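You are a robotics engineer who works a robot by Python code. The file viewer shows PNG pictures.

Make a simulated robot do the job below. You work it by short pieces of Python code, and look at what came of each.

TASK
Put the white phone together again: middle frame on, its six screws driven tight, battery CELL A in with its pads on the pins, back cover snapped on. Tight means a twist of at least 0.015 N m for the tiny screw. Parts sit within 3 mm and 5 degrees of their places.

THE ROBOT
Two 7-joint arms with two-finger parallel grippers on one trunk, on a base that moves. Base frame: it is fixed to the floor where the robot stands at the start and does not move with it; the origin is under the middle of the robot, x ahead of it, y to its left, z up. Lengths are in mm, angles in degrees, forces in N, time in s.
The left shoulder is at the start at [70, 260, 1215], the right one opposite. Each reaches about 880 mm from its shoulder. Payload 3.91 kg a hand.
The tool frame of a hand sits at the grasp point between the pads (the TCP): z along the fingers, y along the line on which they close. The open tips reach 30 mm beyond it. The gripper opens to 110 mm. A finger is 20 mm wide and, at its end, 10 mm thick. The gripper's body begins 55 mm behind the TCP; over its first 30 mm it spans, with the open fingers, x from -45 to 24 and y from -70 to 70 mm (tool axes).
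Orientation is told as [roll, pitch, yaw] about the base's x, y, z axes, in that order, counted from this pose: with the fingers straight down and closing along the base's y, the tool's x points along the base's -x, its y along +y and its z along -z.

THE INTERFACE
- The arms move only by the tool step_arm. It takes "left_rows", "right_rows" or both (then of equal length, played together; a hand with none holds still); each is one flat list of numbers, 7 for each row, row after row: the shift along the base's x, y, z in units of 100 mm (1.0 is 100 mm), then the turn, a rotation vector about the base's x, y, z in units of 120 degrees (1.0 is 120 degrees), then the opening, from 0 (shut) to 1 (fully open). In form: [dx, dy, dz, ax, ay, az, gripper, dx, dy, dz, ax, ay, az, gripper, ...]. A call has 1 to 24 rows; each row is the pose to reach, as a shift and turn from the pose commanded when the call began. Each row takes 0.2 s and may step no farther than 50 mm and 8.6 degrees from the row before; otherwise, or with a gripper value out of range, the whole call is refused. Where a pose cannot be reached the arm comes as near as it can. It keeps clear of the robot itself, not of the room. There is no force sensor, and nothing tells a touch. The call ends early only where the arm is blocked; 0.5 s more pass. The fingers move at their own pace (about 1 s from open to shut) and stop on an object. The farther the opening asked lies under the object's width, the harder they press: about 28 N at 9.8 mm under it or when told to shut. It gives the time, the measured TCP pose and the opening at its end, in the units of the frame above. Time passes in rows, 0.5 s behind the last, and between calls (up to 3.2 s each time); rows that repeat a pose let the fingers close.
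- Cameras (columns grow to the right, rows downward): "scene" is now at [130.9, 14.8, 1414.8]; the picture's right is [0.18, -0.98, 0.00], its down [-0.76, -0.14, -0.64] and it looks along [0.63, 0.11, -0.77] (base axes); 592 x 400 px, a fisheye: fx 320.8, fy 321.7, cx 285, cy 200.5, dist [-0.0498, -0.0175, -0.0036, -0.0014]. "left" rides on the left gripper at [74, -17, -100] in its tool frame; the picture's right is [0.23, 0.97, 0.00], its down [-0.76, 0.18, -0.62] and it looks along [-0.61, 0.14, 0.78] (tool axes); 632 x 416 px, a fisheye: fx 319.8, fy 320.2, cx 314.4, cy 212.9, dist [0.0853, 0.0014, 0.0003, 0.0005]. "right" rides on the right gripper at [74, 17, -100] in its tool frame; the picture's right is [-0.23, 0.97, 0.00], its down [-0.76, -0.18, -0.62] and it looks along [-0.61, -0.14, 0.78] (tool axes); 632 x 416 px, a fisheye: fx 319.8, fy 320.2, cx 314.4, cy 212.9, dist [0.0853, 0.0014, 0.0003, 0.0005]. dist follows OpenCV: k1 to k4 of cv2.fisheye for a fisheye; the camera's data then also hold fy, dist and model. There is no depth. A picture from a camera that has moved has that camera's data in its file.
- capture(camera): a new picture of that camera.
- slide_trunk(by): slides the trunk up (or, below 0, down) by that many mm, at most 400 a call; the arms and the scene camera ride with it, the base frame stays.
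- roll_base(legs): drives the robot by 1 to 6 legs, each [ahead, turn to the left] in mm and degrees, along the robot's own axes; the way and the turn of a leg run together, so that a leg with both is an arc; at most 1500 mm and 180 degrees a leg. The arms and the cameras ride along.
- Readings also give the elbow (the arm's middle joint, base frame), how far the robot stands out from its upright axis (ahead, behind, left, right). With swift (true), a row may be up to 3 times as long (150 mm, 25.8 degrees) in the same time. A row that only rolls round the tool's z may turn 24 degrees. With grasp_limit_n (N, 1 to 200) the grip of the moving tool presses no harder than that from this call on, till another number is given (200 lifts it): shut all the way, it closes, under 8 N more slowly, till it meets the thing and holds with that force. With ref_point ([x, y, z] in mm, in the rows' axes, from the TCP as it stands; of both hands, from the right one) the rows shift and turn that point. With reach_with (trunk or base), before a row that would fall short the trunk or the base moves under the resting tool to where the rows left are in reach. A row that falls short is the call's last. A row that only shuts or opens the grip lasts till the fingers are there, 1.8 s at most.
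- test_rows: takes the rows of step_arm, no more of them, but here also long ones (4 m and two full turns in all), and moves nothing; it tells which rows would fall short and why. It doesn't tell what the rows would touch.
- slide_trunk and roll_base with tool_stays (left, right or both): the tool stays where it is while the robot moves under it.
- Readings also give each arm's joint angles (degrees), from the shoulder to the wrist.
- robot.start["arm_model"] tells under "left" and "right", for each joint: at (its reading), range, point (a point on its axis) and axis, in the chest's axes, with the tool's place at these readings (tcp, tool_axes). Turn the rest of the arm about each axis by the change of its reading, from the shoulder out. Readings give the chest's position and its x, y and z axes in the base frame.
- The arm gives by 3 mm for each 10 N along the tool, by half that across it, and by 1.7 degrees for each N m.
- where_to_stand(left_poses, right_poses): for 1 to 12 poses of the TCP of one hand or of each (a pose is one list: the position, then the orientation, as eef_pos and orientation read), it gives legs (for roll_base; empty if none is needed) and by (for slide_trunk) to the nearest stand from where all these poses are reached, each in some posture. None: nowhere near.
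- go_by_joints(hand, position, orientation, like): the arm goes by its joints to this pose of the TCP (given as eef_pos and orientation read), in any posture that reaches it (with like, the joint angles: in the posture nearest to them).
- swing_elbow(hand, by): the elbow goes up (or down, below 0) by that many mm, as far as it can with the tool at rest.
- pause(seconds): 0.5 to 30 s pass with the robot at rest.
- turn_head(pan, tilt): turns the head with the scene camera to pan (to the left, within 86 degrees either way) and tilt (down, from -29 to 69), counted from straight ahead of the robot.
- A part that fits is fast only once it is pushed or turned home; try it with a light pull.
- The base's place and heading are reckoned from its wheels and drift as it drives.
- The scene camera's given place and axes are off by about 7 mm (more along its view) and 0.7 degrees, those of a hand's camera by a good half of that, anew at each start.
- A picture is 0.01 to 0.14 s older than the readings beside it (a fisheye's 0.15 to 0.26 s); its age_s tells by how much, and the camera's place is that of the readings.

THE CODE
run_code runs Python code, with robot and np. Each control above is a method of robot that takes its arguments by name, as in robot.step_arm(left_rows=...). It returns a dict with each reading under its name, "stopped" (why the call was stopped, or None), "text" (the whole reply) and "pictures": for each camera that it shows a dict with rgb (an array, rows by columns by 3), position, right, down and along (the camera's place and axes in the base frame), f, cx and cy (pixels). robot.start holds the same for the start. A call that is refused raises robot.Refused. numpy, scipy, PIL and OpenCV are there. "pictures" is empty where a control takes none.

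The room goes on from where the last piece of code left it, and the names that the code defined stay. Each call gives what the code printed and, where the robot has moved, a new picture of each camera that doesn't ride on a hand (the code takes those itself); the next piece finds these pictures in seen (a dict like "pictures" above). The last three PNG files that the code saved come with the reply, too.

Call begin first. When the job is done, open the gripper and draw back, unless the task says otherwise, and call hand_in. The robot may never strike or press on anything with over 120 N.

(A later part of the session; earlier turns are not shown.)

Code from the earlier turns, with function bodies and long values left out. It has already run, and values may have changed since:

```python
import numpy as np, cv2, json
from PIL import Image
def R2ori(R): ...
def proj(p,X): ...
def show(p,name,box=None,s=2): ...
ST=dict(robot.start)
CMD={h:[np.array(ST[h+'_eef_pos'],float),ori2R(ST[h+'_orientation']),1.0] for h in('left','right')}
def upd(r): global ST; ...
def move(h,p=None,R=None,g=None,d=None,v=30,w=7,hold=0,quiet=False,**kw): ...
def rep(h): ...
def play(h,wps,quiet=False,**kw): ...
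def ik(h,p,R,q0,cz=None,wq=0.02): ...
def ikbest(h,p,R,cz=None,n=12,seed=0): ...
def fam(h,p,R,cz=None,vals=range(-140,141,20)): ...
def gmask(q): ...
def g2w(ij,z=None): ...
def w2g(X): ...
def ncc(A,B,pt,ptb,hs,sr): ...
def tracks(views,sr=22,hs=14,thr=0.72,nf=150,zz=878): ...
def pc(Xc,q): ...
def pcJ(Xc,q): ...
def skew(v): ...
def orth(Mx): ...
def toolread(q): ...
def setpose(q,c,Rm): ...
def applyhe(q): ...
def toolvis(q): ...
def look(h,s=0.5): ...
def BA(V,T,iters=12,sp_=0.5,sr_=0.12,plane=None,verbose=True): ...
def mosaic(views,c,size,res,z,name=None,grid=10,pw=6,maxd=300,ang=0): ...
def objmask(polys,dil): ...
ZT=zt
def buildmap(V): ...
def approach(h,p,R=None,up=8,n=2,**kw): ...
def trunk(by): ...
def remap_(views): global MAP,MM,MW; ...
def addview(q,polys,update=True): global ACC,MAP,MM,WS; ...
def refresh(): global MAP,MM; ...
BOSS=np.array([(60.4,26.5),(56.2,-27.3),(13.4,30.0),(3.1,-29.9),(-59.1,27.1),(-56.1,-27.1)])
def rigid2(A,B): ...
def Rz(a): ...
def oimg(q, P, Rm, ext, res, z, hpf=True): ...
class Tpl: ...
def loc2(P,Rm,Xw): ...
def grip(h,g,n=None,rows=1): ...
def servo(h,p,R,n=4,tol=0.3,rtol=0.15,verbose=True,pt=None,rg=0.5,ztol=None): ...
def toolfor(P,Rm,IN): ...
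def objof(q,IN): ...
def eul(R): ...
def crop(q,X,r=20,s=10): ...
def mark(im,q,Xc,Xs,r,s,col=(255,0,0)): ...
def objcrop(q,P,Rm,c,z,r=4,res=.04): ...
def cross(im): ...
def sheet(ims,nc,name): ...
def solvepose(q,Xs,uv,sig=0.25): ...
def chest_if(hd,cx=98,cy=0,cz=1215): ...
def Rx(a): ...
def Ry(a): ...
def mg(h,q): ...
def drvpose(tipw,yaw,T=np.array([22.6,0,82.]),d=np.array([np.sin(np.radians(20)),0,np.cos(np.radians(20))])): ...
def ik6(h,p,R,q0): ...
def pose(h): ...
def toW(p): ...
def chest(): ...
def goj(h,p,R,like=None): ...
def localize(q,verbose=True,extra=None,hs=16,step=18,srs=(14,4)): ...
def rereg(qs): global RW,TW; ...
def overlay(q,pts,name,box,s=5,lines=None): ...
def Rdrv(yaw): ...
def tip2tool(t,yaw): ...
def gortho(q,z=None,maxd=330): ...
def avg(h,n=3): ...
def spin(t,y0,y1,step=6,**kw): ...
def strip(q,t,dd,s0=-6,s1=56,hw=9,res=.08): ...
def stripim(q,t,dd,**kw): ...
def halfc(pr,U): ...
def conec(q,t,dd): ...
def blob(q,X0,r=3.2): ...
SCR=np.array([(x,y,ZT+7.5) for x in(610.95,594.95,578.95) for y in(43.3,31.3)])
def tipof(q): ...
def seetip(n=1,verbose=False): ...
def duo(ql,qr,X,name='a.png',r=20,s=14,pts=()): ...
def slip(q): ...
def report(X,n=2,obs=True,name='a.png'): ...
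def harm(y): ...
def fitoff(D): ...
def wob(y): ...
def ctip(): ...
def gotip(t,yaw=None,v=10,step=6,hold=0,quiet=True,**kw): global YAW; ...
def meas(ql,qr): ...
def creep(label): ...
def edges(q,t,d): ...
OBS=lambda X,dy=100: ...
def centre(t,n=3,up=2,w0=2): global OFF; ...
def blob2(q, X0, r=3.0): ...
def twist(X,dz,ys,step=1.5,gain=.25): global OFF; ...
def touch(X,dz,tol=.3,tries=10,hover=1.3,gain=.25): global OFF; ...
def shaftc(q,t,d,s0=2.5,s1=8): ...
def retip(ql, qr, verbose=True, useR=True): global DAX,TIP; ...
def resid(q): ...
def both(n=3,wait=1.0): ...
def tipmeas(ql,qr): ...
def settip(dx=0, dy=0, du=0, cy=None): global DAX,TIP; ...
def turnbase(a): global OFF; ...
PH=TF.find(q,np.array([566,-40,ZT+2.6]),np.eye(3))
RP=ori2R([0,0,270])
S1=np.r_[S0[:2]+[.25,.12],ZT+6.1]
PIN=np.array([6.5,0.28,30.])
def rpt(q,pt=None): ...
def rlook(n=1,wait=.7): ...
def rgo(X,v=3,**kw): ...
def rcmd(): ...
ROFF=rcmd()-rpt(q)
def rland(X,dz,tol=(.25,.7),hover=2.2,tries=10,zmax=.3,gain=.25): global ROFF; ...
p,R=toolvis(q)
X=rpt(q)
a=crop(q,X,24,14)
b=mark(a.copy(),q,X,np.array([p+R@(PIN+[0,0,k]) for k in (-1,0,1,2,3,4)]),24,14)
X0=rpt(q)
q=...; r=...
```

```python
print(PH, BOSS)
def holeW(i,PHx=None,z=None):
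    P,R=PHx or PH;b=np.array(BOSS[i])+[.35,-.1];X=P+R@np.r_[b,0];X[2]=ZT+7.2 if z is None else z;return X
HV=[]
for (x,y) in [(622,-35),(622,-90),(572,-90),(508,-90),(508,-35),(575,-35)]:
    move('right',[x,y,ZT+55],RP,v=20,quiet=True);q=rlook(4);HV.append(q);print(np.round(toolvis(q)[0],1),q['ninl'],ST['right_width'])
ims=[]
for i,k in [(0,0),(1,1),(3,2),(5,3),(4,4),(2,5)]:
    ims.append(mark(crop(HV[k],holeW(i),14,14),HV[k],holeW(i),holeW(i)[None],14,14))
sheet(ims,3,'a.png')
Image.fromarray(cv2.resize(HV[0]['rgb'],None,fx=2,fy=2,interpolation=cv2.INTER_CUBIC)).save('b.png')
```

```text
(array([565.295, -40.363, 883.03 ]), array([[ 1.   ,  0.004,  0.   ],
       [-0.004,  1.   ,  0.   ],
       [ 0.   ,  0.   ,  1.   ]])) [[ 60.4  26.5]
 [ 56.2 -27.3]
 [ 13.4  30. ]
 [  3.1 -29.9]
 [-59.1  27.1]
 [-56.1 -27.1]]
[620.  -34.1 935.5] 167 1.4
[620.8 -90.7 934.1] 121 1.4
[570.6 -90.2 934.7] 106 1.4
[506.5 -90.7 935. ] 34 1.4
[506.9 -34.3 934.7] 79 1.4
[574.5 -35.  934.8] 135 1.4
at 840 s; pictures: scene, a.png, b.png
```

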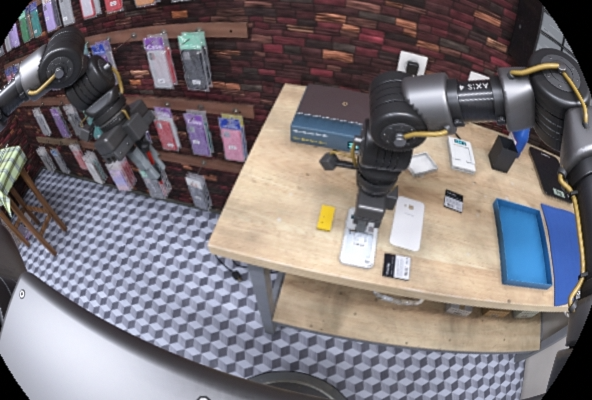

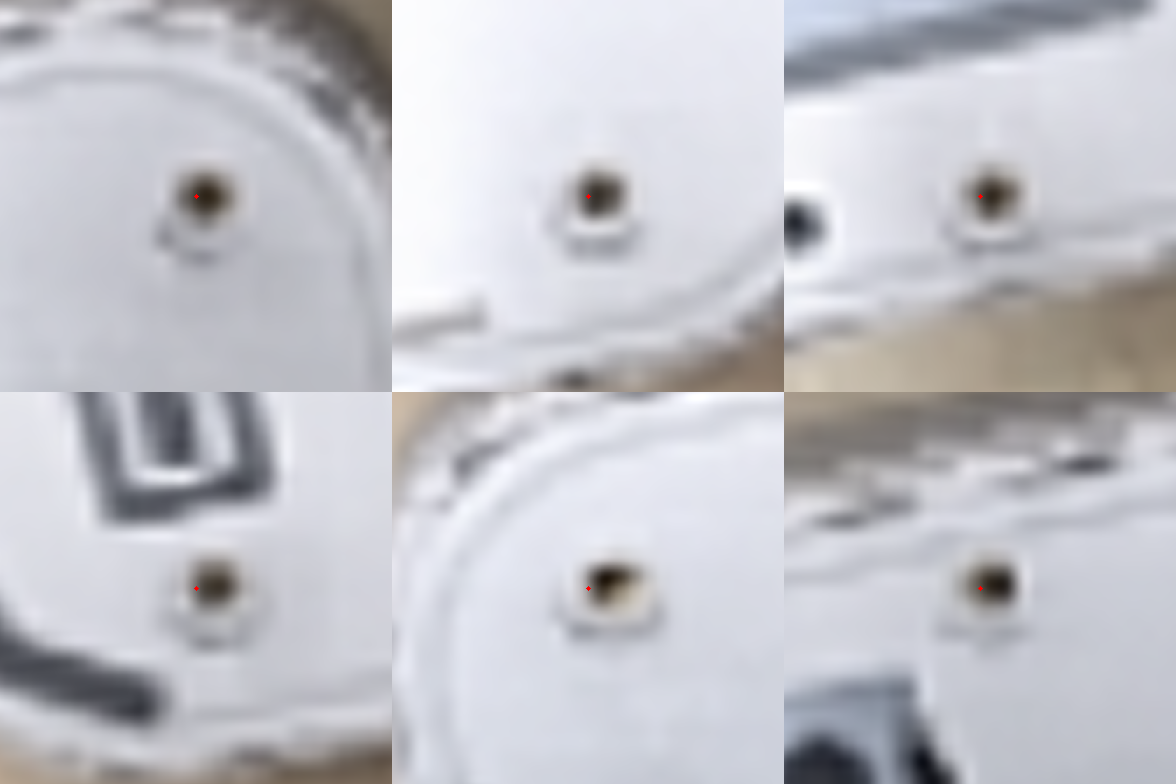

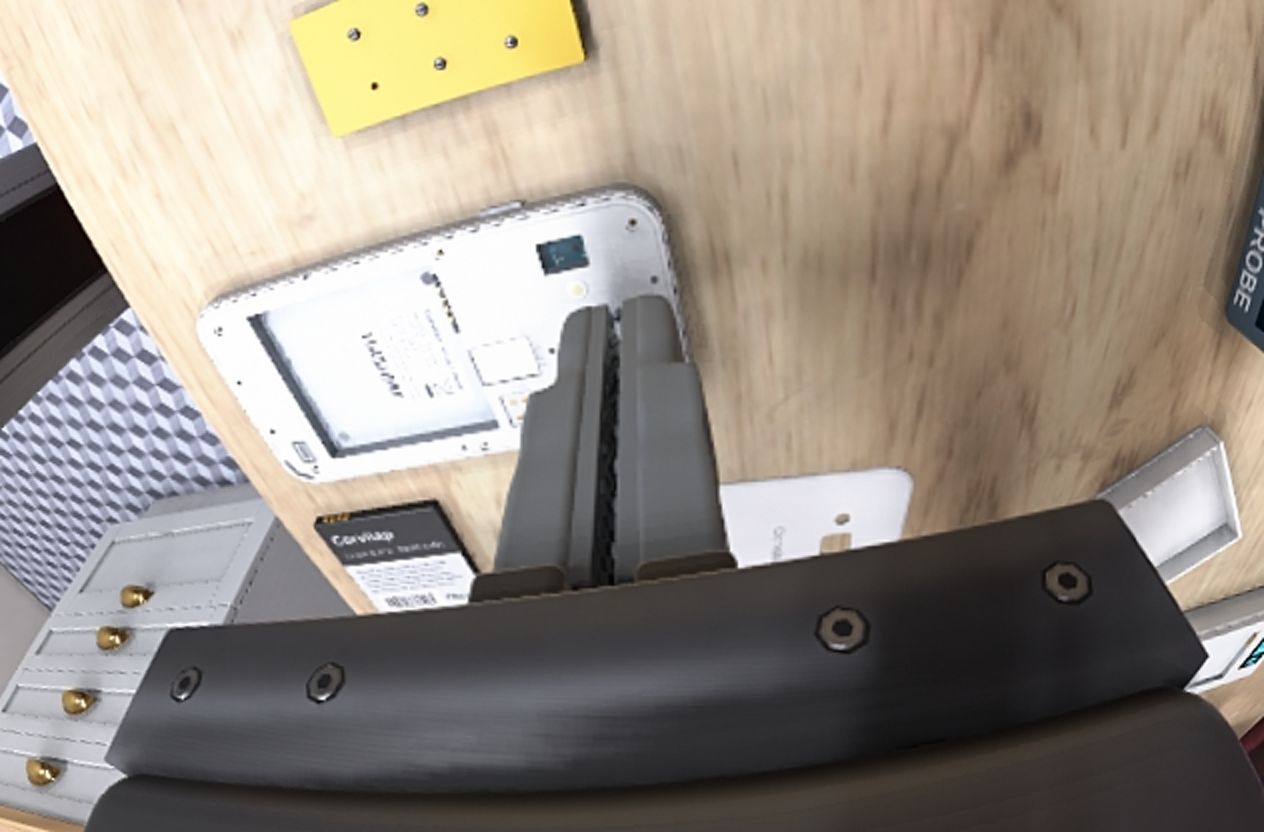

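```python
def spot(q,X,rad=1.6,res=.1,it=3):
    X=np.array(X,float)
    g=np.arange(-3,3.001,res);A,B=np.meshgrid(g,g,indexing='ij')
    for k in range(it):
        P=np.c_[X[0]+A.ravel(),X[1]+B.ravel(),np.full(A.size,X[2])]
        uv=proj(q,P).astype(np.float32)
        if uv[:,1].min()<1 or uv[:,1].max()>414 or uv[:,0].min()<1 or uv[:,0].max()>630: return None
        im=cv2.remap(q['rgb'].astype(np.float32),uv[:,0].reshape(A.shape),uv[:,1].reshape(A.shape),cv2.INTER_CUBIC)
        v=im[...,2];r=np.hypot(A,B);bg=np.median(v[(r>1.2)&(r<2.4)])
        w=np.clip(bg-v-.25*(bg-v[r<rad].min()),0,None)*(r<rad)
        if w.sum()<=0: return None
        X[:2]+=[(w*A).sum()/w.sum(),(w*B).sum()/w.sum()]
    return X,bg-v[r<rad].min()
for (x,y) in [(608,-72),(608,-125),(555,-125),(555,-70),(530,-70),(530,-125)]:
    move('right',[x,y,ZT+52],RP,v=20,quiet=True);q=rlook(4);HV.append(q);print(np.round(toolvis(q)[0],1),q['ninl'],ST['right_width'])
for i in range(6):
    print('hole',i,np.round(holeW(i)[:2],2))
    for k,q in enumerate(HV):
        X=holeW(i,z=ZT+5.6)+[.3,0,0];uv=proj(q,X)[0]
        if not(5<uv[0]<626 and 5<uv[1]<410) or gmask(q)[int(uv[1]),int(uv[0])]==0: continue
        s=spot(q,X)
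        if s is None: continue
        d=q['position']-X;print('   ',k,np.round(s[0][:2],2),'contrast %d'%s[1],'slope',np.round(d[:2]/d[2],2),q['ninl'])
ims=[]
for q in HV[:1]+HV[5:]:
    ims.append(crop(q,rpt(q),12,16))
sheet(ims,4,'a.png')
```

```text
[606.8 -71.5 932.1] 105 1.4
[ 607.8 -125.5  930.4] 135 1.4
[ 554.5 -125.3  931.2] 110 1.4
[553.8 -69.7 931.3] 101 1.4
[529.5 -69.4 932.8] 78 1.4
[ 528.7 -124.5  932.4] 84 1.4
hole 0 [626.15 -14.21]
    0 [626.3  -14.93] contrast 176 slope [0.08 0.37] 167
    4 [627.5  -14.93] contrast 140 slope [-0.71  0.37] 79
    5 [626.83 -14.9 ] contrast 159 slope [-0.24  0.36] 135
    6 [626.37 -14.46] contrast 233 slope [-0.01  0.11] 105
hole 1 [621.73 -67.99]
    1 [621.92 -68.63] contrast 184 slope [0.12 0.35] 121
    2 [622.39 -68.52] contrast 221 slope [-0.23  0.35] 106
    3 [623.24 -68.52] contrast 139 slope [-0.68  0.35] 34
    4 [623.28 -69.41] contrast 91 slope [-0.68  0.74] 79
    5 [622.45 -69.2 ] contrast 109 slope [-0.2   0.74] 135
    6 [621.89 -68.89] contrast 99 slope [0.02 0.49] 105
    7 [622.04 -68.2 ] contrast 252 slope [0.03 0.11] 135
    9 [622.56 -68.88] contrast 126 slope [-0.36  0.51] 101
    10 [622.85 -68.76] contrast 169 slope [-0.53  0.5 ] 78
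hole 2 [579.17 -10.52]
    0 [578.89 -10.84] contrast 200 slope [0.41 0.34] 167
    1 [578.81 -10.5 ] contrast 227 slope [ 0.42 -0.05] 121
    4 [580.05 -11.01] contrast 171 slope [-0.38  0.34] 79
    5 [579.45 -11.06] contrast 185 slope [0.09 0.34] 135
    6 [578.9  -10.52] contrast 242 slope [0.32 0.08] 105
    9 [579.45 -10.7 ] contrast 241 slope [-0.05  0.1 ] 101
hole 3 [568.62 -70.38]
    1 [568.48 -70.95] contrast 132 slope [0.49 0.37] 121
    2 [568.82 -71.08] contrast 176 slope [0.14 0.37] 106
    3 [569.48 -71.01] contrast 167 slope [-0.31  0.36] 34
    4 [569.53 -71.58] contrast 129 slope [-0.31  0.76] 79
    6 [568.4  -71.28] contrast 190 slope [0.4  0.51] 105
    7 [568.41 -70.68] contrast 233 slope [0.41 0.13] 135
    8 [568.98 -70.56] contrast 266 slope [0.03 0.13] 110
    10 [569.24 -71.26] contrast 118 slope [-0.15  0.52] 78
    11 [569.23 -70.53] contrast 252 slope [-0.16  0.13] 84
hole 4 [506.65 -13.13]
    0 [505.64 -13.96] contrast 147 slope [0.91 0.36] 167
    1 [505.97 -13.37] contrast 213 slope [ 0.93 -0.03] 121
    2 [506.37 -13.47] contrast 226 slope [ 0.57 -0.03] 106
    4 [507.18 -13.69] contrast 211 slope [0.13 0.36] 79
    5 [506.34 -13.91] contrast 167 slope [0.6  0.35] 135
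    6 [506.1  -13.58] contrast 238 slope [0.84 0.1 ] 105
    9 [506.6 -13.7] contrast 248 slope [0.47 0.11] 101
    10 [506.79 -13.7 ] contrast 228 slope [0.29 0.11] 78
hole 5 [509.44 -67.34]
    0 [508.09 -68.51] contrast 139 slope [0.89 0.74] 167
    1 [508.6  -68.13] contrast 135 slope [0.91 0.35] 121
    2 [509.06 -67.98] contrast 121 slope [0.55 0.35] 106
    3 [509.87 -67.96] contrast 161 slope [0.1  0.34] 34
    5 [508.72 -68.63] contrast 92 slope [0.58 0.73] 135
    6 [508.45 -68.14] contrast 127 slope [0.82 0.49] 105
    7 [508.71 -67.52] contrast 240 slope [0.84 0.1 ] 135
    8 [509.19 -67.61] contrast 229 slope [0.45 0.1 ] 110
    9 [509.23 -68.2 ] contrast 192 slope [0.45 0.5 ] 101
    11 [509.65 -67.47] contrast 235 slope [0.26 0.11] 84
at 851 s; pictures: scene, a.png
```

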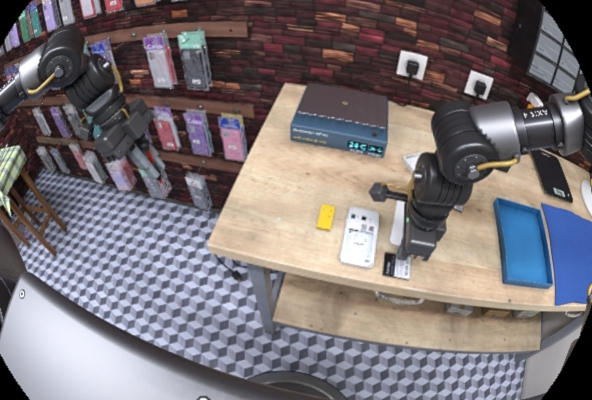

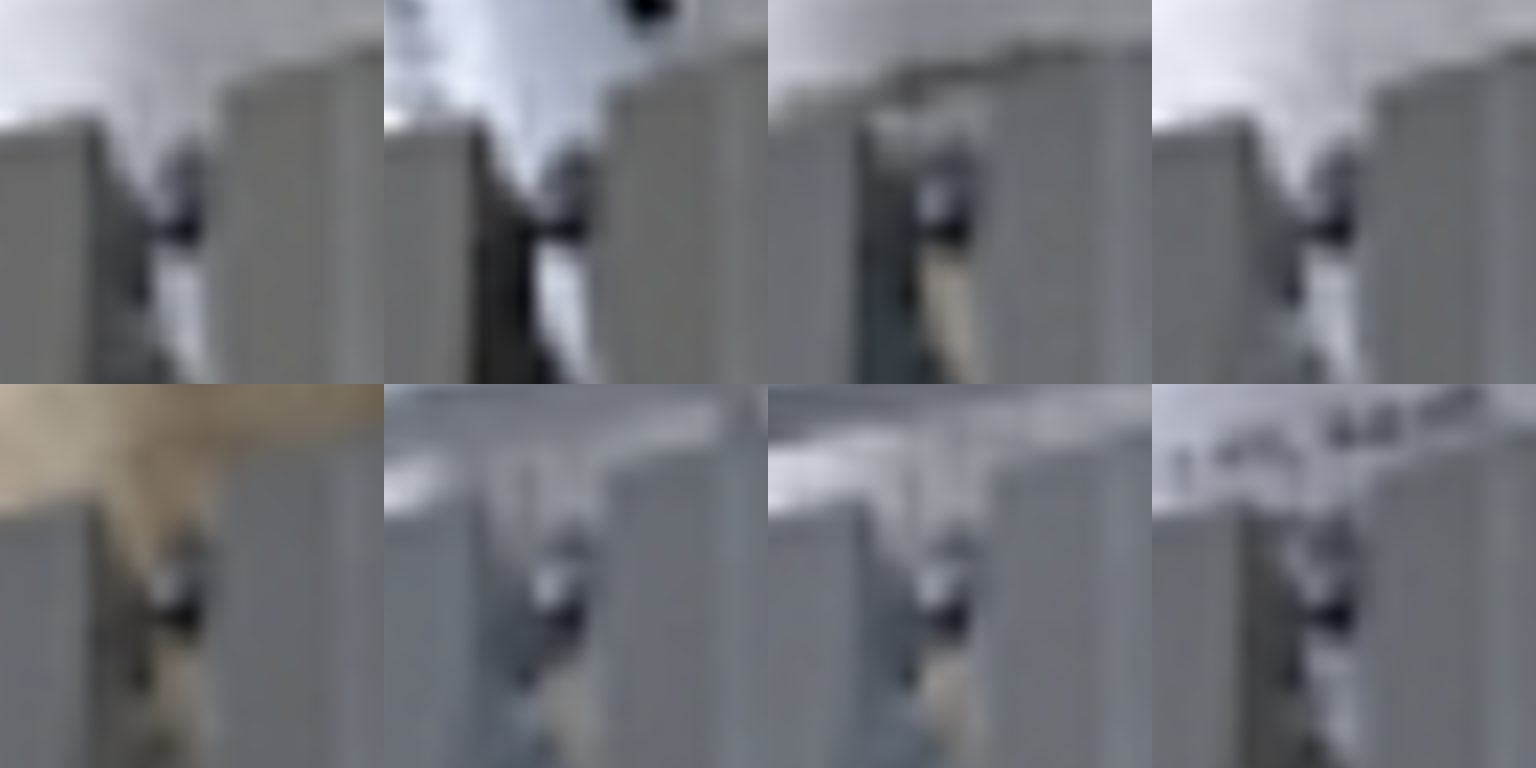

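```python
def fithole(X0,views,maxs=.55):
    A=[];b=[];w=[]
    for q in views:
        X=np.array(X0,float);uv=proj(q,X)[0]
        if not(5<uv[0]<626 and 5<uv[1]<410) or gmask(q)[int(uv[1]),int(uv[0])]==0: continue
        s=spot(q,X)
        if s is None: continue
        d=q['position']-X;sl=d[:2]/d[2];ww=1/(.3+np.hypot(*sl))**1.5*(s[1]/200)
        A+=[[1,0,-sl[0]],[0,1,-sl[1]]];b+=list(s[0][:2]);w+=[ww,ww]
    A=np.array(A);b=np.array(b);w=np.array(w)
    x=np.linalg.lstsq(A*w[:,None],b*w,rcond=None)[0]
    return np.r_[x[:2],X0[2]+x[2]],np.abs(A@x-b).mean()
HO=[]
for i in range(6):
    X,e=fithole(holeW(i)+[.3,0,0],HV);HO.append(X);print(i,np.round(X-[0,0,ZT],2),round(e,3),np.round(PH[1].T@(X-PH[0]),2)[:2]-BOSS[i])
HO=np.array(HO)
H=np.r_[HO[0,:2],ZT+7.2]
move('right',H+[0,0,20]-RP@PIN+ROFF,RP,v=20,quiet=True)
q=servo('right',H+[0,0,8]-RP@PIN,RP,pt=PIN)
ROFF=rcmd()-rpt(q);print(ROFF)
```

```text
0 [626.36 -14.28   7.3 ] 0.035 [ 0.56 -0.17]
1 [622.08 -68.03   7.12] 0.067 [ 0.69 -0.14]
2 [579.4  -10.53   6.98] 0.071 [ 0.59 -0.11]
3 [569.02 -70.38   7.13] 0.052 [ 0.74 -0.1 ]
4 [507.26 -13.41   7.09] 0.126 [ 0.95 -0.38]
5 [510.09 -67.31   7.42] 0.111 [ 1.01 -0.07]
 servo 0 [  0.14  -2.11 -12.66] [ 0.21 -0.14 -0.09]
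 servo 1 [ 0.51  0.28 -0.1 ] [ 0.23 -0.09 -0.08]
 servo 2 [-0.3  -0.01 -0.66] [ 0.24 -0.13 -0.09]
 servo 3 [0.3  1.1  0.64] [-0.38  0.22 -0.08]
 servo 4 [0.27 0.18 0.1 ] [ 0.24 -0.13 -0.12]
[ 1.697 -0.084  1.26 ]
at 858 s; pictures: scene
```

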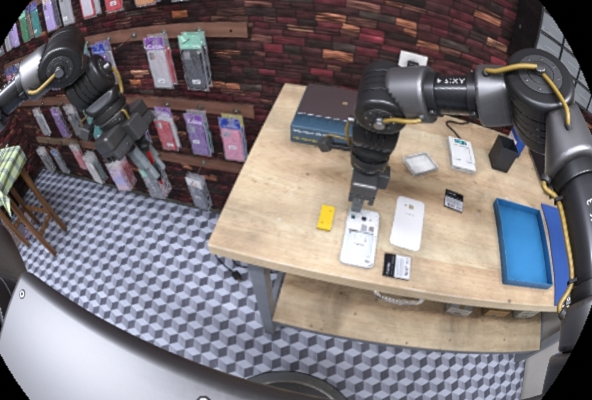

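```python
E=[]
for i in range(8):
    rgo(H+[0,0,7.2]);q=rlook();e1=rpt(q)-(H+[0,0,7.2])
    rgo(H+[0,0,5],v=5);q=rlook();e2=rpt(q)-(H+[0,0,5])
    grip('right',CMD['right'][2]) if False else None
    E.append(np.r_[e1,e2]);print(np.round(E[-1],2),np.round(R2ori(toolvis(q)[1]),2))
E=np.array(E);print(E.mean(0).round(2),E.std(0).round(2))
for i in range(3):
    rgo(H+[0,0,5]);q=rlook();print('same',np.round(rpt(q)-(H+[0,0,5]),2))
for dz in (4.7,4.4,4.1,3.8):
    rgo(H+[0,0,dz]);q=rlook();print(dz,np.round(rpt(q)-H,2))
q=rlook(4)
sheet([mark(crop(q,rpt(q),20,16),q,rpt(q),np.array([H,rpt(q)]),20,16)],1,'a.png')
```

```text
[ 0.45  0.17 -0.56  0.13 -0.46  0.02] [ -0.12  -0.22 -89.93]
[ 0.36 -0.23 -0.3   0.5  -0.04 -0.35] [ -0.13  -0.25 -89.93]
[ 0.73  0.2  -0.6   0.04  0.38 -0.11] [ -0.12  -0.23 -89.93]
[ 0.23  0.64 -0.41 -0.2   0.9   0.11] [ -0.13  -0.24 -89.93]
[-0.17  0.64  0.61 -0.13  0.85  0.5 ] [ -0.13  -0.25 -89.94]
[ 0.07  1.06  0.19 -0.34  0.32  0.69] [ -0.14  -0.26 -89.93]
[-0.15  0.58  0.41 -1.02  0.55  0.31] [ -0.14  -0.24 -89.93]
[-0.71  0.72  0.11 -0.53  0.7   0.64] [ -0.16  -0.24 -89.89]
[ 0.1   0.47 -0.07 -0.19  0.4   0.23] [0.42 0.38 0.43 0.43 0.43 0.35]
same [-0.54  0.81  0.76]
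same [-0.54  0.82  0.76]
same [-0.56  0.82  0.74]
4.7 [-0.54  0.82  5.75]
4.4 [-0.14  0.06  4.55]
4.1 [-0.13  0.08  4.58]
3.8 [0.   0.28 4.36]
at 886 s; pictures: scene, a.png
```

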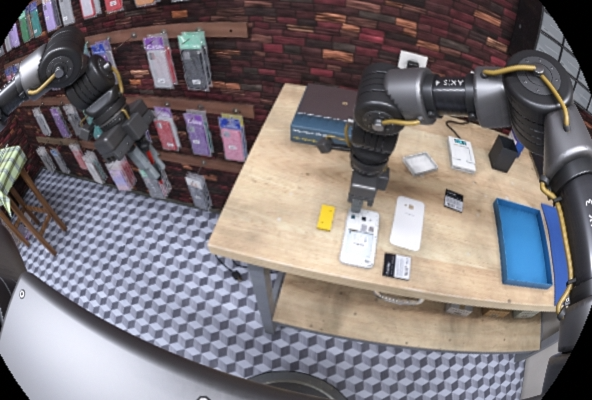

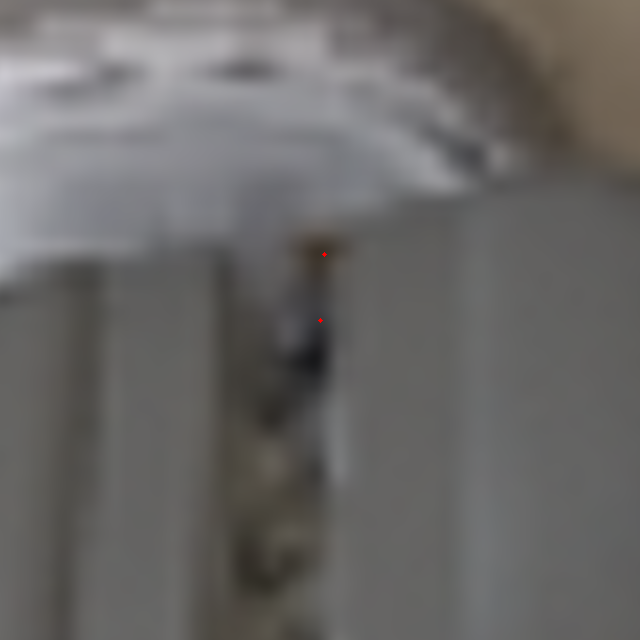

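```python
LOG=[]
def stepz(dz,d=(0,0),lab=''):
    move('right',d=[d[0],d[1],dz],quiet=True);q=rlook(wait=.5);X=rpt(q);c=rcmd();tp,tR=toolread(q)
    LOG.append((c.copy(),X.copy(),tp+tR@PIN))
    if len(LOG)>1: print('%5.2f'%dz,'dX',np.round(LOG[-1][1]-LOG[-2][1],2),'err',np.round(X-c+ROFF,2),'read-vis',np.round(LOG[-1][2]-X,2))
stepz(16)
for i in range(12): stepz(-.6)
for i in range(8): stepz(-1.0)
for i in range(8): stepz(1.0)
```

```text
-0.60 dX [-0.1   0.19 -0.12] err [ 0.56 -0.16  0.68] read-vis [ 0.31 -0.53  0.87]
-0.60 dX [ 0.12  0.27 -0.2 ] err [0.68 0.11 1.07] read-vis [ 0.27 -0.51  1.16]
-0.60 dX [ 0.26  0.24 -1.19] err [0.94 0.36 0.49] read-vis [ 0.17 -0.78  0.88]
-0.60 dX [-0.09  0.01  0.01] err [0.85 0.37 1.1 ] read-vis [ 0.34 -0.86  0.87]
-0.60 dX [-0.81 -0.06 -1.2 ] err [0.04 0.3  0.5 ] read-vis [ 0.3  -0.77  1.95]
-0.60 dX [ 0.24  0.23 -1.16] err [ 0.28  0.53 -0.06] read-vis [ 0.07 -1.    0.83]
-0.60 dX [-0.03 -0.04 -0.03] err [0.25 0.49 0.51] read-vis [ 0.09 -0.95  0.91]
-0.60 dX [ 0.22  0.26 -1.13] err [ 0.47  0.75 -0.02] read-vis [ 0.62 -0.5   1.1 ]
-0.60 dX [-0.07 -0.01 -0.03] err [0.41 0.74 0.55] read-vis [ 0.65 -0.61  1.12]
-0.60 dX [ 0.46 -0.75 -0.16] err [ 0.86 -0.01  0.99] read-vis [-0.57 -0.48  0.94]
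-0.60 dX [ 0.22  0.19 -1.22] err [1.08 0.17 0.37] read-vis [ 0.18 -0.04  1.32]
-0.60 dX [-0.89  0.05 -0.18] err [0.19 0.23 0.79] read-vis [-0.2   0.15  0.3 ]
-1.00 dX [ 0.31  0.17 -1.19] err [0.5 0.4 0.6] read-vis [0.22 0.16 0.59]
-1.00 dX [ 0.15  0.26 -1.22] err [0.65 0.66 0.38] read-vis [ 0.64 -0.18  1.08]
-1.00 dX [-0.61 -0.97 -1.19] err [ 0.04 -0.31  0.19] read-vis [-0.31 -0.12  1.02]
-1.00 dX [ 1.12  0.43 -1.25] err [ 1.16  0.12 -0.06] read-vis [ 0.57 -0.79  0.43]
-1.00 dX [ 0.08 -0.03  0.09] err [1.24 0.09 1.03] read-vis [ 0.54 -0.89  0.44]
-1.00 dX [ 0.07  0.25 -2.22] err [ 1.31  0.33 -0.19] read-vis [ 1.02 -0.08  0.37]
-1.00 dX [-0.46 -1.   -1.19] err [ 0.84 -0.66 -0.39] read-vis [-0.24 -0.16  0.75]
-1.00 dX [-0.07  0.06  0.03] err [ 0.78 -0.61  0.65] read-vis [-0.22 -0.12  0.76]
 1.00 dX [-0.91  0.76  0.86] err [-0.13  0.16  0.51] read-vis [ 1.15 -0.27  1.07]
 1.00 dX [0.66 0.04 0.64] err [0.53 0.2  0.15] read-vis [-0.19  0.11  1.85]
 1.00 dX [ 0.44 -0.72  0.87] err [ 0.97 -0.52  0.01] read-vis [0.31 0.44 0.75]
 1.00 dX [-0.23  0.44  1.74] err [ 0.74 -0.09  0.75] read-vis [ 0.73 -0.08  0.3 ]
 1.00 dX [0.14 0.29 0.63] err [0.88 0.21 0.38] read-vis [0.13 0.32 0.45]
 1.00 dX [0.2  0.25 0.88] err [1.09 0.46 0.26] read-vis [-0.25 -0.3   0.98]
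 1.00 dX [-0.76  0.    1.88] err [0.32 0.46 1.14] read-vis [-0.2   0.17  0.91]
 1.00 dX [-0.04 -0.01 -0.06] err [0.29 0.45 0.08] read-vis [-0.22  0.09  0.92]
at 914 s; pictures: scene
```

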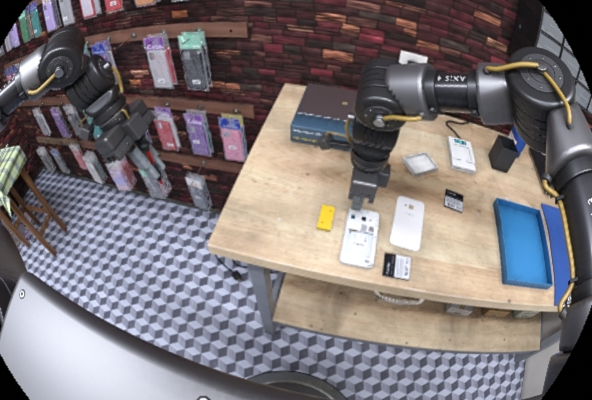

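```python
C=np.array([l[0] for l in LOG]);V=np.array([l[1] for l in LOG]);Rd=np.array([l[2] for l in LOG])
RL=Rz(14.5)
for i in range(1,len(LOG)):
    d=RL.T@(V[i]-V[i-1]);print(np.round(d,2),' cmd-read',np.round(RL.T@(C[i]-Rd[i-1]),2),' cmd-vis',np.round(RL.T@(C[i]-V[i-1]-ROFF),2),'after: cmd-read',np.round(RL.T@(C[i]-Rd[i]),2))
```

```text
[-0.05  0.21 -0.12]  cmd-read [ 1.91  0.7  -1.29]  cmd-vis [-0.56  0.5  -0.79] after: cmd-read [ 0.95  0.38 -0.29]
[ 0.18  0.24 -0.2 ]  cmd-read [ 0.95  0.38 -0.89]  cmd-vis [-0.51  0.29 -1.28] after: cmd-read [ 0.81  0.11 -0.97]
[ 0.31  0.17 -1.19]  cmd-read [ 0.81  0.11 -1.57]  cmd-vis [-0.69  0.06 -1.67] after: cmd-read [ 0.66  0.18 -0.11]
[-0.08  0.03  0.01]  cmd-read [ 0.66  0.18 -0.71]  cmd-vis [-1.   -0.11 -1.09] after: cmd-read [ 0.59  0.27 -0.7 ]
[-0.8   0.14 -1.2 ]  cmd-read [ 0.59  0.27 -1.3 ]  cmd-vis [-0.92 -0.14 -1.7 ] after: cmd-read [ 1.4   0.03 -1.2 ]
[ 0.29  0.17 -1.16]  cmd-read [ 1.4   0.03 -1.8 ]  cmd-vis [-0.11 -0.28 -1.1 ] after: cmd-read [1.4  0.03 0.49]
[-0.04 -0.03 -0.03]  cmd-read [ 1.4   0.03 -0.11]  cmd-vis [-0.4  -0.45 -0.54] after: cmd-read [ 1.41  0.03 -0.16]
[ 0.28  0.19 -1.13]  cmd-read [ 1.41  0.03 -0.76]  cmd-vis [-0.37 -0.41 -1.11] after: cmd-read [ 0.5  -0.47  0.19]
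[-0.07  0.01 -0.03]  cmd-read [ 0.5  -0.47 -0.41]  cmd-vis [-0.65 -0.61 -0.58] after: cmd-read [ 0.57 -0.36 -0.41]
[ 0.25 -0.84 -0.16]  cmd-read [ 0.57 -0.36 -1.01]  cmd-vis [-0.58 -0.61 -1.15] after: cmd-read [ 1.46  0.04 -0.67]
[ 0.26  0.13 -1.22]  cmd-read [ 1.46  0.04 -1.27]  cmd-vis [-0.83  0.23 -1.59] after: cmd-read [ 0.36 -0.32 -0.44]
[-0.85  0.28 -0.18]  cmd-read [ 0.36 -0.32 -1.04]  cmd-vis [-1.09  0.1  -0.97] after: cmd-read [ 1.53 -0.87  0.17]
[ 0.34  0.09 -1.19]  cmd-read [ 1.53 -0.87 -0.83]  cmd-vis [-0.24 -0.17 -1.79] after: cmd-read [ 0.79 -0.87  0.07]
[ 0.2   0.21 -1.22]  cmd-read [ 0.79 -0.87 -0.93]  cmd-vis [-0.59 -0.26 -1.6 ] after: cmd-read [ 0.25 -0.65 -0.2 ]
[-0.83 -0.79 -1.19]  cmd-read [ 0.25 -0.65 -1.2 ]  cmd-vis [-0.79 -0.47 -1.38] after: cmd-read [ 1.99 -0.16  0.05]
[ 1.19  0.14 -1.25]  cmd-read [ 1.99 -0.16 -0.95]  cmd-vis [ 0.04  0.31 -1.19] after: cmd-read [0.12 0.58 0.88]
[ 0.07 -0.05  0.09]  cmd-read [ 0.12  0.58 -0.12]  cmd-vis [-1.15  0.18 -0.94] after: cmd-read [ 0.1   0.72 -0.21]
[ 0.13  0.22 -2.22]  cmd-read [ 0.1   0.72 -1.21]  cmd-vis [-1.22  0.23 -2.03] after: cmd-read [-0.7  -0.17  1.09]
[-0.7  -0.85 -1.19]  cmd-read [-0.7  -0.17  0.09]  cmd-vis [-1.35  0.   -0.81] after: cmd-read [1.24 0.44 0.9 ]
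[-0.05  0.07  0.03]  cmd-read [ 1.24  0.44 -0.1 ]  cmd-vis [-0.65  0.85 -0.61] after: cmd-read [ 1.26  0.33 -0.15]
[-0.69  0.97  0.86]  cmd-read [1.26 0.33 0.85]  cmd-vis [-0.6   0.78  0.35] after: cmd-read [ 0.66 -0.14 -0.31]
[ 0.65 -0.12  0.64]  cmd-read [ 0.66 -0.14  0.69]  cmd-vis [ 0.09 -0.18  0.49] after: cmd-read [ 1.22 -0.72 -0.73]
[ 0.25 -0.81  0.87]  cmd-read [ 1.22 -0.72  0.27]  cmd-vis [-0.56 -0.06  0.85] after: cmd-read [ 0.4 -0.1  0.5]
[-0.11  0.48  1.74]  cmd-read [ 0.4 -0.1  1.5]  cmd-vis [-0.81  0.75  0.99] after: cmd-read [0.24 0.02 0.2 ]
[0.21 0.25 0.63]  cmd-read [0.24 0.02 1.2 ]  cmd-vis [-0.69  0.27  0.25] after: cmd-read [ 0.5  -0.76  0.43]
[0.26 0.19 0.88]  cmd-read [ 0.5  -0.76  1.43]  cmd-vis [-0.91  0.02  0.62] after: cmd-read [ 0.77 -0.45  0.01]
[-0.74  0.19  1.88]  cmd-read [ 0.77 -0.45  1.01]  cmd-vis [-1.17 -0.17  0.74] after: cmd-read [ 1.35 -1.08 -0.79]
[-0.04 -0.   -0.06]  cmd-read [ 1.35 -1.08  0.21]  cmd-vis [-0.43 -0.36 -0.14] after: cmd-read [ 1.42 -1.01  0.26]
at 914 s; pictures: none, as the robot has not moved
```

```python
DR={'right':np.array([.2,.24,-.2]),'left':np.array([.2,.2,-.2])};RL=Rz(14.5)
MR=[v-c for c,v in zip(C[1:],V[1:])];ROFF=-np.mean(MR,0);print(ROFF)
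def rstep(Xc,k,log=True):
    # Xc current pin position (vision); k integer lattice step
    global ROFF
    T=Xc+DR['right']+RL@np.array(k,float);rgo(T,v=10);q=rlook(wait=.6);X=rpt(q);d=RL.T@(X-Xc)
    moved=np.linalg.norm(d)>.18
    if moved and log:
        ROFF=ROFF+.12*(T-X);r=RL.T@(X-Xc-DR['right']);r-=np.round(r)
        if np.abs(r).max()<.2: DR['right']=DR['right']+.15*(RL@r)
    return q,X,d
def ralign(H,zlo,tol=.13,n=45,verbose=True):
    q=rlook();X=rpt(q)
    for i in range(n):
        f=RL.T@(X+DR['right']-H);z=X[2]-H[2]
        if np.hypot(*f[:2])<tol and zlo<=z<zlo+2.3: print('aligned after',i,np.round(f,2),'D',DR['right'].round(2));return q,X
        k=-np.round(RL.T@(X+2*DR['right']-H));k[2]=1 if z<zlo+1.5 else -max(1,int(z-zlo-1))
        q,X,d=rstep(X,k)
        if verbose: print(k,np.round(d,2),'->',np.round(X-H,2))
    return None,X
HT=H+[.08,0,0]   # screw sits about 0.08 mm to the tool's -y of PIN
q,X=ralign(HT,3.5)
q=rlook(4);Q_before=q
sheet([mark(crop(q,rpt(q),20,16),q,rpt(q),np.array([H,rpt(q)]),20,16)],1,'a.png')
```

```text
[ 1.06  -0.27   0.815]
[-1. -1. -8.] [-0.81 -0.88 -8.03] -> [-0.33 -0.66  4.62]
[-0.  0.  1.] [0.29 0.19 0.98] -> [-0.09 -0.4   5.6 ]
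[-0.  0. -1.] [ 0.15  0.21 -1.24] -> [-0.   -0.16  4.37]
[-0. -0.  1.] [0.26 0.2  0.89] -> [0.2  0.1  5.26]
[-1. -0. -1.] [-0.84 -0.82 -1.24] -> [-0.41 -0.9   4.02]
[0. 0. 1.] [0.27 0.14 0.88] -> [-0.19 -0.69  4.9 ]
[-0.  0.  1.] [1.23 0.14 0.8 ] -> [ 0.97 -0.25  5.7 ]
[-1.  0. -1.] [-0.82  0.25 -1.17] -> [ 0.12 -0.21  4.53]
[-1. -0.  1.] [-0.5   0.33  0.84] -> [-0.44 -0.01  5.37]
[-0. -0. -1.] [ 0.07  0.27 -1.32] -> [-0.44  0.26  4.06]
[-0. -1.  1.] [ 0.28 -0.83  0.9 ] -> [ 0.04 -0.47  4.96]
[-0.  0.  1.] [0.23 0.19 0.82] -> [ 0.22 -0.23  5.78]
[-1. -0. -1.] [-0.81  0.17 -1.22] -> [-0.6  -0.26  4.57]
[ 0. -0.  1.] [0.24 0.23 0.87] -> [-0.43  0.02  5.44]
[-0. -1. -1.] [ 0.78  0.08 -1.47] -> [0.3  0.3  3.97]
[-1. -1.  1.] [-0.39 -0.56  0.67] -> [ 0.06 -0.34  4.64]
[-0. -0.  1.] [-0.06  0.02 -0.04] -> [-0.   -0.34  4.6 ]
[-0. -0.  1.] [0.21 0.2  0.87] -> [ 0.15 -0.1   5.48]
[-1. -0. -1.] [-0.86  0.21 -1.21] -> [-0.73 -0.11  4.26]
[ 0. -0.  1.] [0.29 0.18 0.9 ] -> [-0.49  0.13  5.16]
[ 0. -1. -1.] [ 0.19 -0.85 -1.23] -> [-0.09 -0.64  3.93]
[-0.  0.  1.] [0.24 0.21 0.85] -> [ 0.09 -0.37  4.78]
[-0. -0.  1.] [0.25 0.22 0.84] -> [ 0.28 -0.09  5.62]
[-1. -0. -1.] [-0.82  0.14 -1.23] -> [-0.56 -0.17  4.4 ]
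[ 0. -0.  1.] [0.25 0.25 0.87] -> [-0.38  0.13  5.27]
[-0. -1. -1.] [ 0.23 -1.   -1.26] -> [ 0.09 -0.78  4.01]
[-0.  0.  1.] [0.24 0.25 0.86] -> [ 0.26 -0.48  4.86]
[-1.  0.  1.] [-0.76  0.19  0.85] -> [-0.52 -0.48  5.72]
[ 0. -0. -1.] [ 0.19  0.17 -1.19] -> [-0.39 -0.27  4.52]
[-0. -0.  1.] [0.25 0.2  0.86] -> [-0.19 -0.01  5.39]
[-0. -0. -1.] [ 0.15  0.23 -1.23] -> [-0.1   0.25  4.16]
[-0. -1.  1.] [ 0.57 -1.62  0.6 ] -> [ 0.86 -1.18  4.76]
[-1.  1.  1.] [-0.59  0.53  0.76] -> [ 0.15 -0.81  5.52]
[-0.  0. -1.] [ 0.41  0.43 -1.37] -> [ 0.44 -0.3   4.16]
[-1.  0.  1.] [-0.71  0.16  0.88] -> [-0.29 -0.32  5.04]
[-0. -0. -1.] [ 0.14  0.17 -1.2 ] -> [-0.2  -0.13  3.84]
aligned after 36 [-0.01  0.11  3.66] D [ 0.16  0.23 -0.17]
at 955 s; pictures: scene, a.png
```

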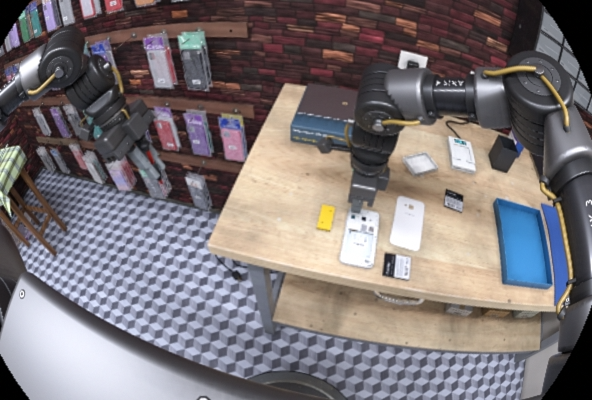

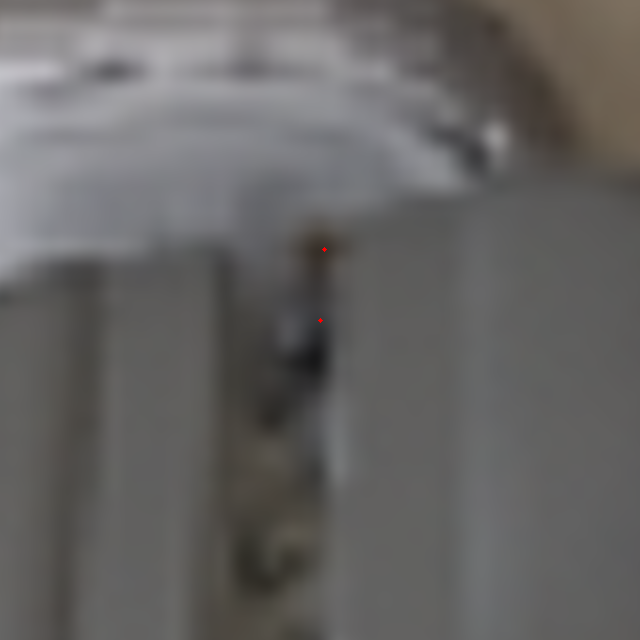

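```python
q,X,d=rstep(X,[0,0,-2]);print(np.round(d,2),np.round(X-HT,2),ST['right_width'])
q=rlook(4)
sheet([crop(Q_before,rpt(Q_before),16,20),mark(crop(q,rpt(q),16,20),q,rpt(q),np.array([H,rpt(q)]),16,20)],2,'a.png')
```

```text
[ 0.29  0.06 -2.4 ] [0.06 0.   1.44] 1.4
at 957 s; pictures: scene, a.png
```

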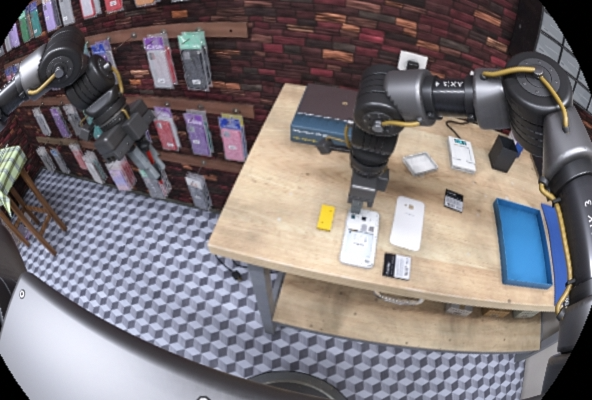

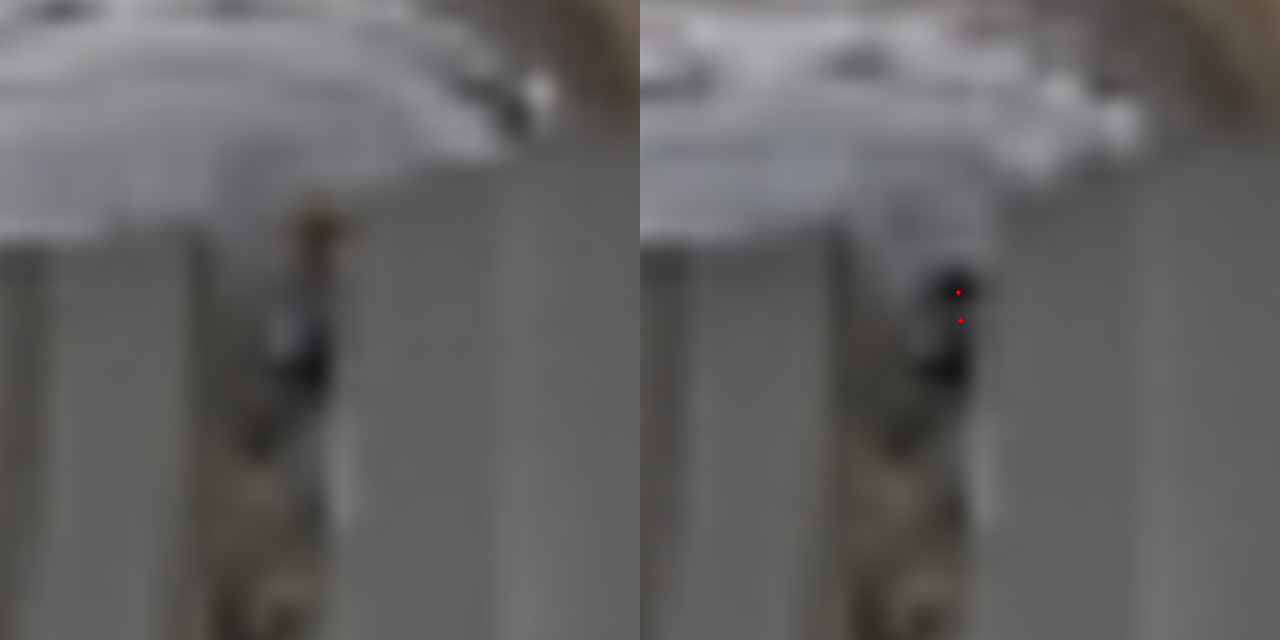

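```python
grip('right',6.5/110);q1=rlook(4);print(np.round(rpt(q1)-H,2),ST['right_width'])
move('right',d=[0,0,14],v=40,quiet=True);q2=rlook(4)
move('right',d=[0,-30,5],quiet=True);q3=rlook(4)
sheet([mark(crop(q,H,14,20),q,H,H[None],14,20) for q in (q1,q2,q3)],3,'a.png')
```

```text
right t 957.6 pos [624.3 -19.4 919.8] ori [ -0.1  -0.2 -90. ] w 7.2 err [-2.52  1.57 -0.4 ] [-0.35  0.13 -0.01] J [103.4, -4.5, -124.8, 81.2, -56.3, 18.4, -93.3]
[-0.77  0.06  1.32] 7.2
at 961 s; pictures: scene, a.png
```

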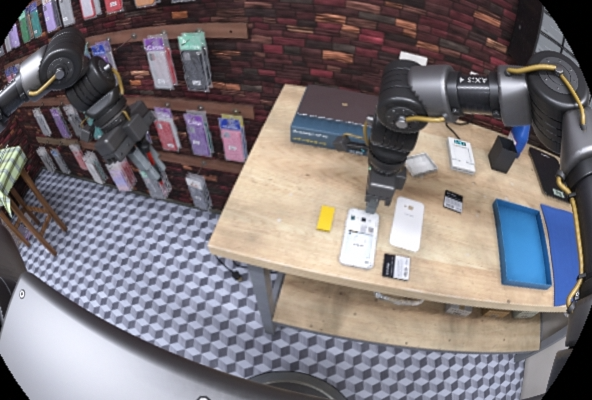

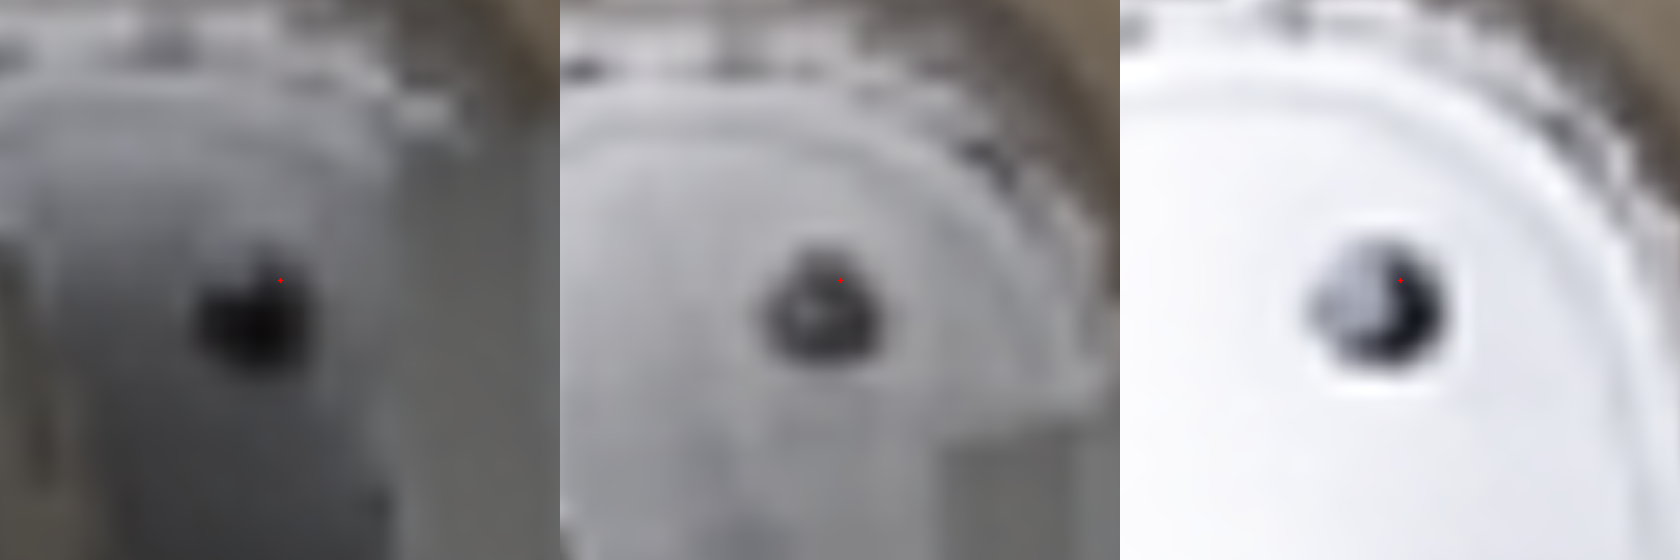

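```python
V2=[q2,q3]
for (x,y) in [(608,-72),(560,-72),(680,-60),(608,-125),(530,-125),(530,-70)]:
    move('right',[x,y,ZT+52],RP,v=30,quiet=True);q=rlook(4);V2.append(q)
for i in range(1,6):
    X,e=fithole(HO[i],V2);print(i,np.round(X-HO[i],2),round(e,3))
sheet([mark(crop(q,H,12,20),q,H,np.array([H,H+[0,0,1],H+[0,0,2],H+[0,0,3]]),12,20) for q in V2[:5]+[V2[7]]],3,'a.png')
for q in V2[:5]+[V2[7]]: d=q['position']-H;print((d[:2]/d[2]).round(2))
```

```text
1 [-0.29  0.05  0.12] 0.043
2 [-0.38 -0.03  0.12] 0.051
3 [-0.31 -0.02  0.18] 0.087
4 [-0.19 -0.08  0.14] 0.126
5 [-0.14 -0.07  0.43] 0.347
[0.12 0.47]
[0.11 0.25]
[-0.01  0.1 ]
[-0.35  0.1 ]
[0.51 0.21]
[-0.58  0.13]
at 972 s; pictures: scene, a.png
```

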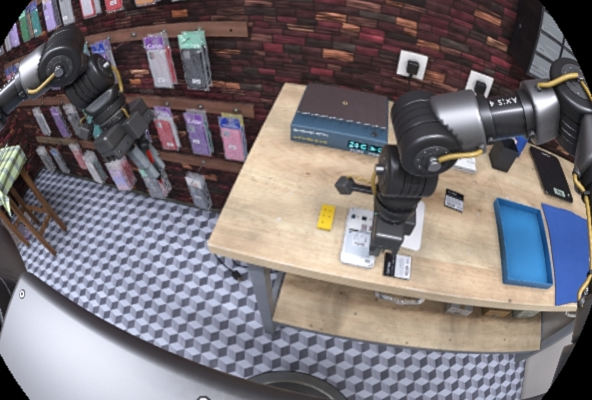

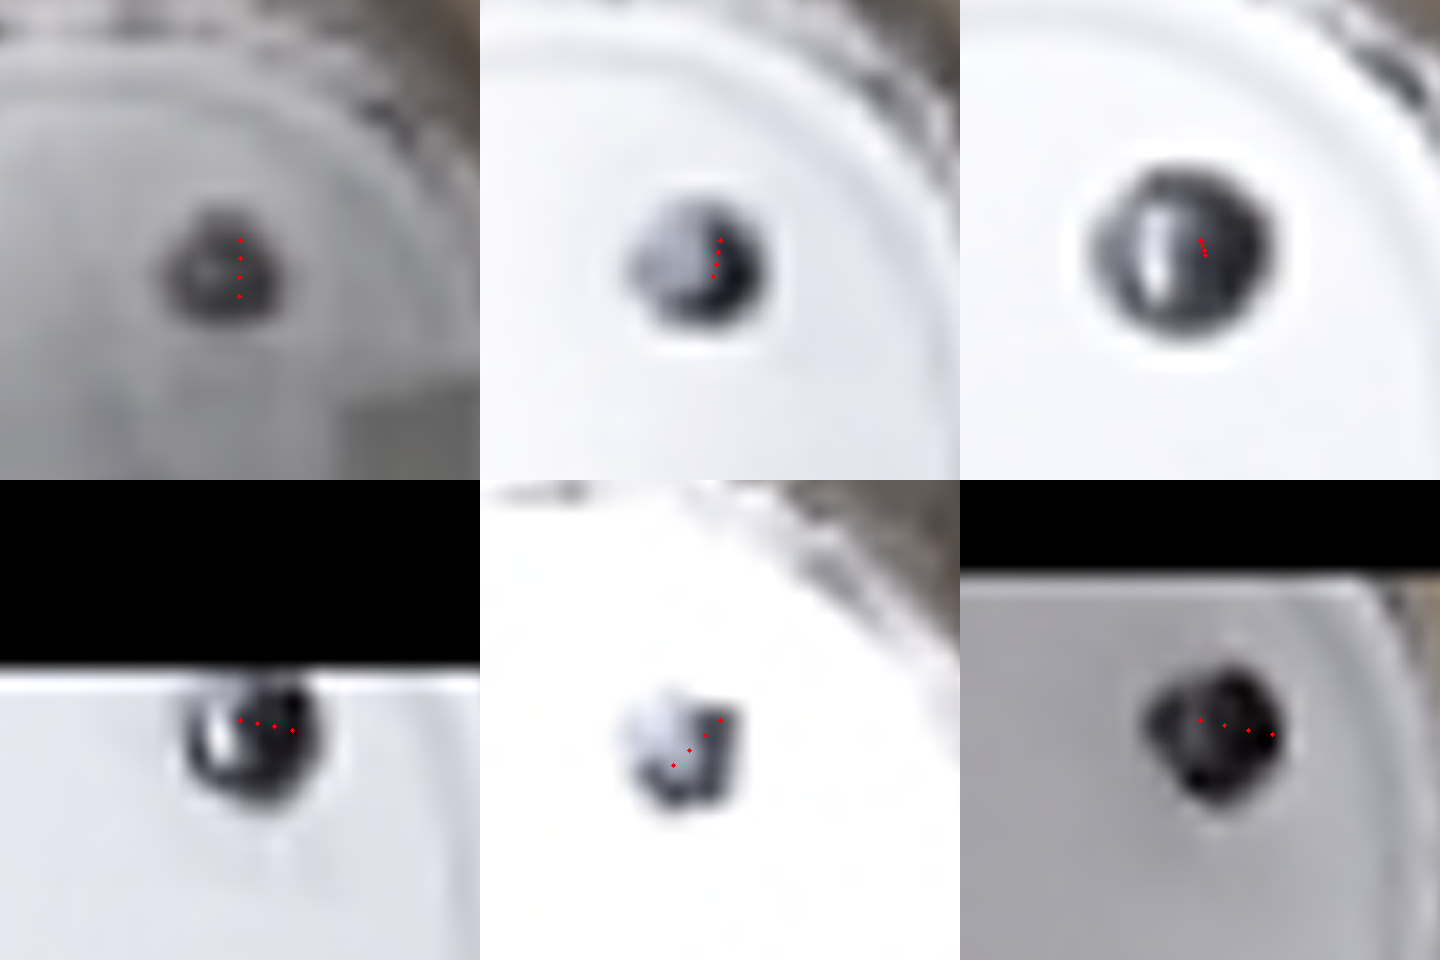

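```python
HO[:,0]-=.31
def rgrip(X,g,rows=1):
    T=X+DR['right'];p=T+ROFF-CMD['right'][1]@PIN
    if X[2]<ZT+6.6: p[2]=CMD['right'][0][2]
    return play('right',[(p,CMD['right'][1],g)]*rows,quiet=True)
def rcentre(T):
    global ROFF
    rgo(T,v=30);q=rlook();e=rpt(q)-T
    if np.abs(e).max()>.9:
        ROFF=ROFF-.7*e;rgo(T+[0,0,1]);q=rlook()
    return q
def pickprep(j):
    S1=np.r_[SCR[j][:2],ZT+6.1]
    if CMD['right'][2]<5/110: grip('right',6.5/110)
    move('right',S1+[0,-25,22]-RP@PIN+ROFF,RP,v=30,quiet=True);q=rlook(3)
    print('blobs',[np.round(np.array(blob2(q,np.r_[SCR[k][:2],ZT+6.8]))[:2]-SCR[k][:2],2) for k in range(j+1) if k in LEFT]);return q,S1
LEFT=[0,1,2,3,4]
q,S1=pickprep(3)
sheet([mark(crop(q,S1,12,20),q,S1,np.array([S1,S1+[0,0,1]]),12,20)],1,'a.png')
```

```text
blobs [array([-285.98,   11.74]), array([-280.55,   49.11]), array([-305.02,   19.76]), array([-298.32,   56.47])]
at 974 s; pictures: scene, a.png
```

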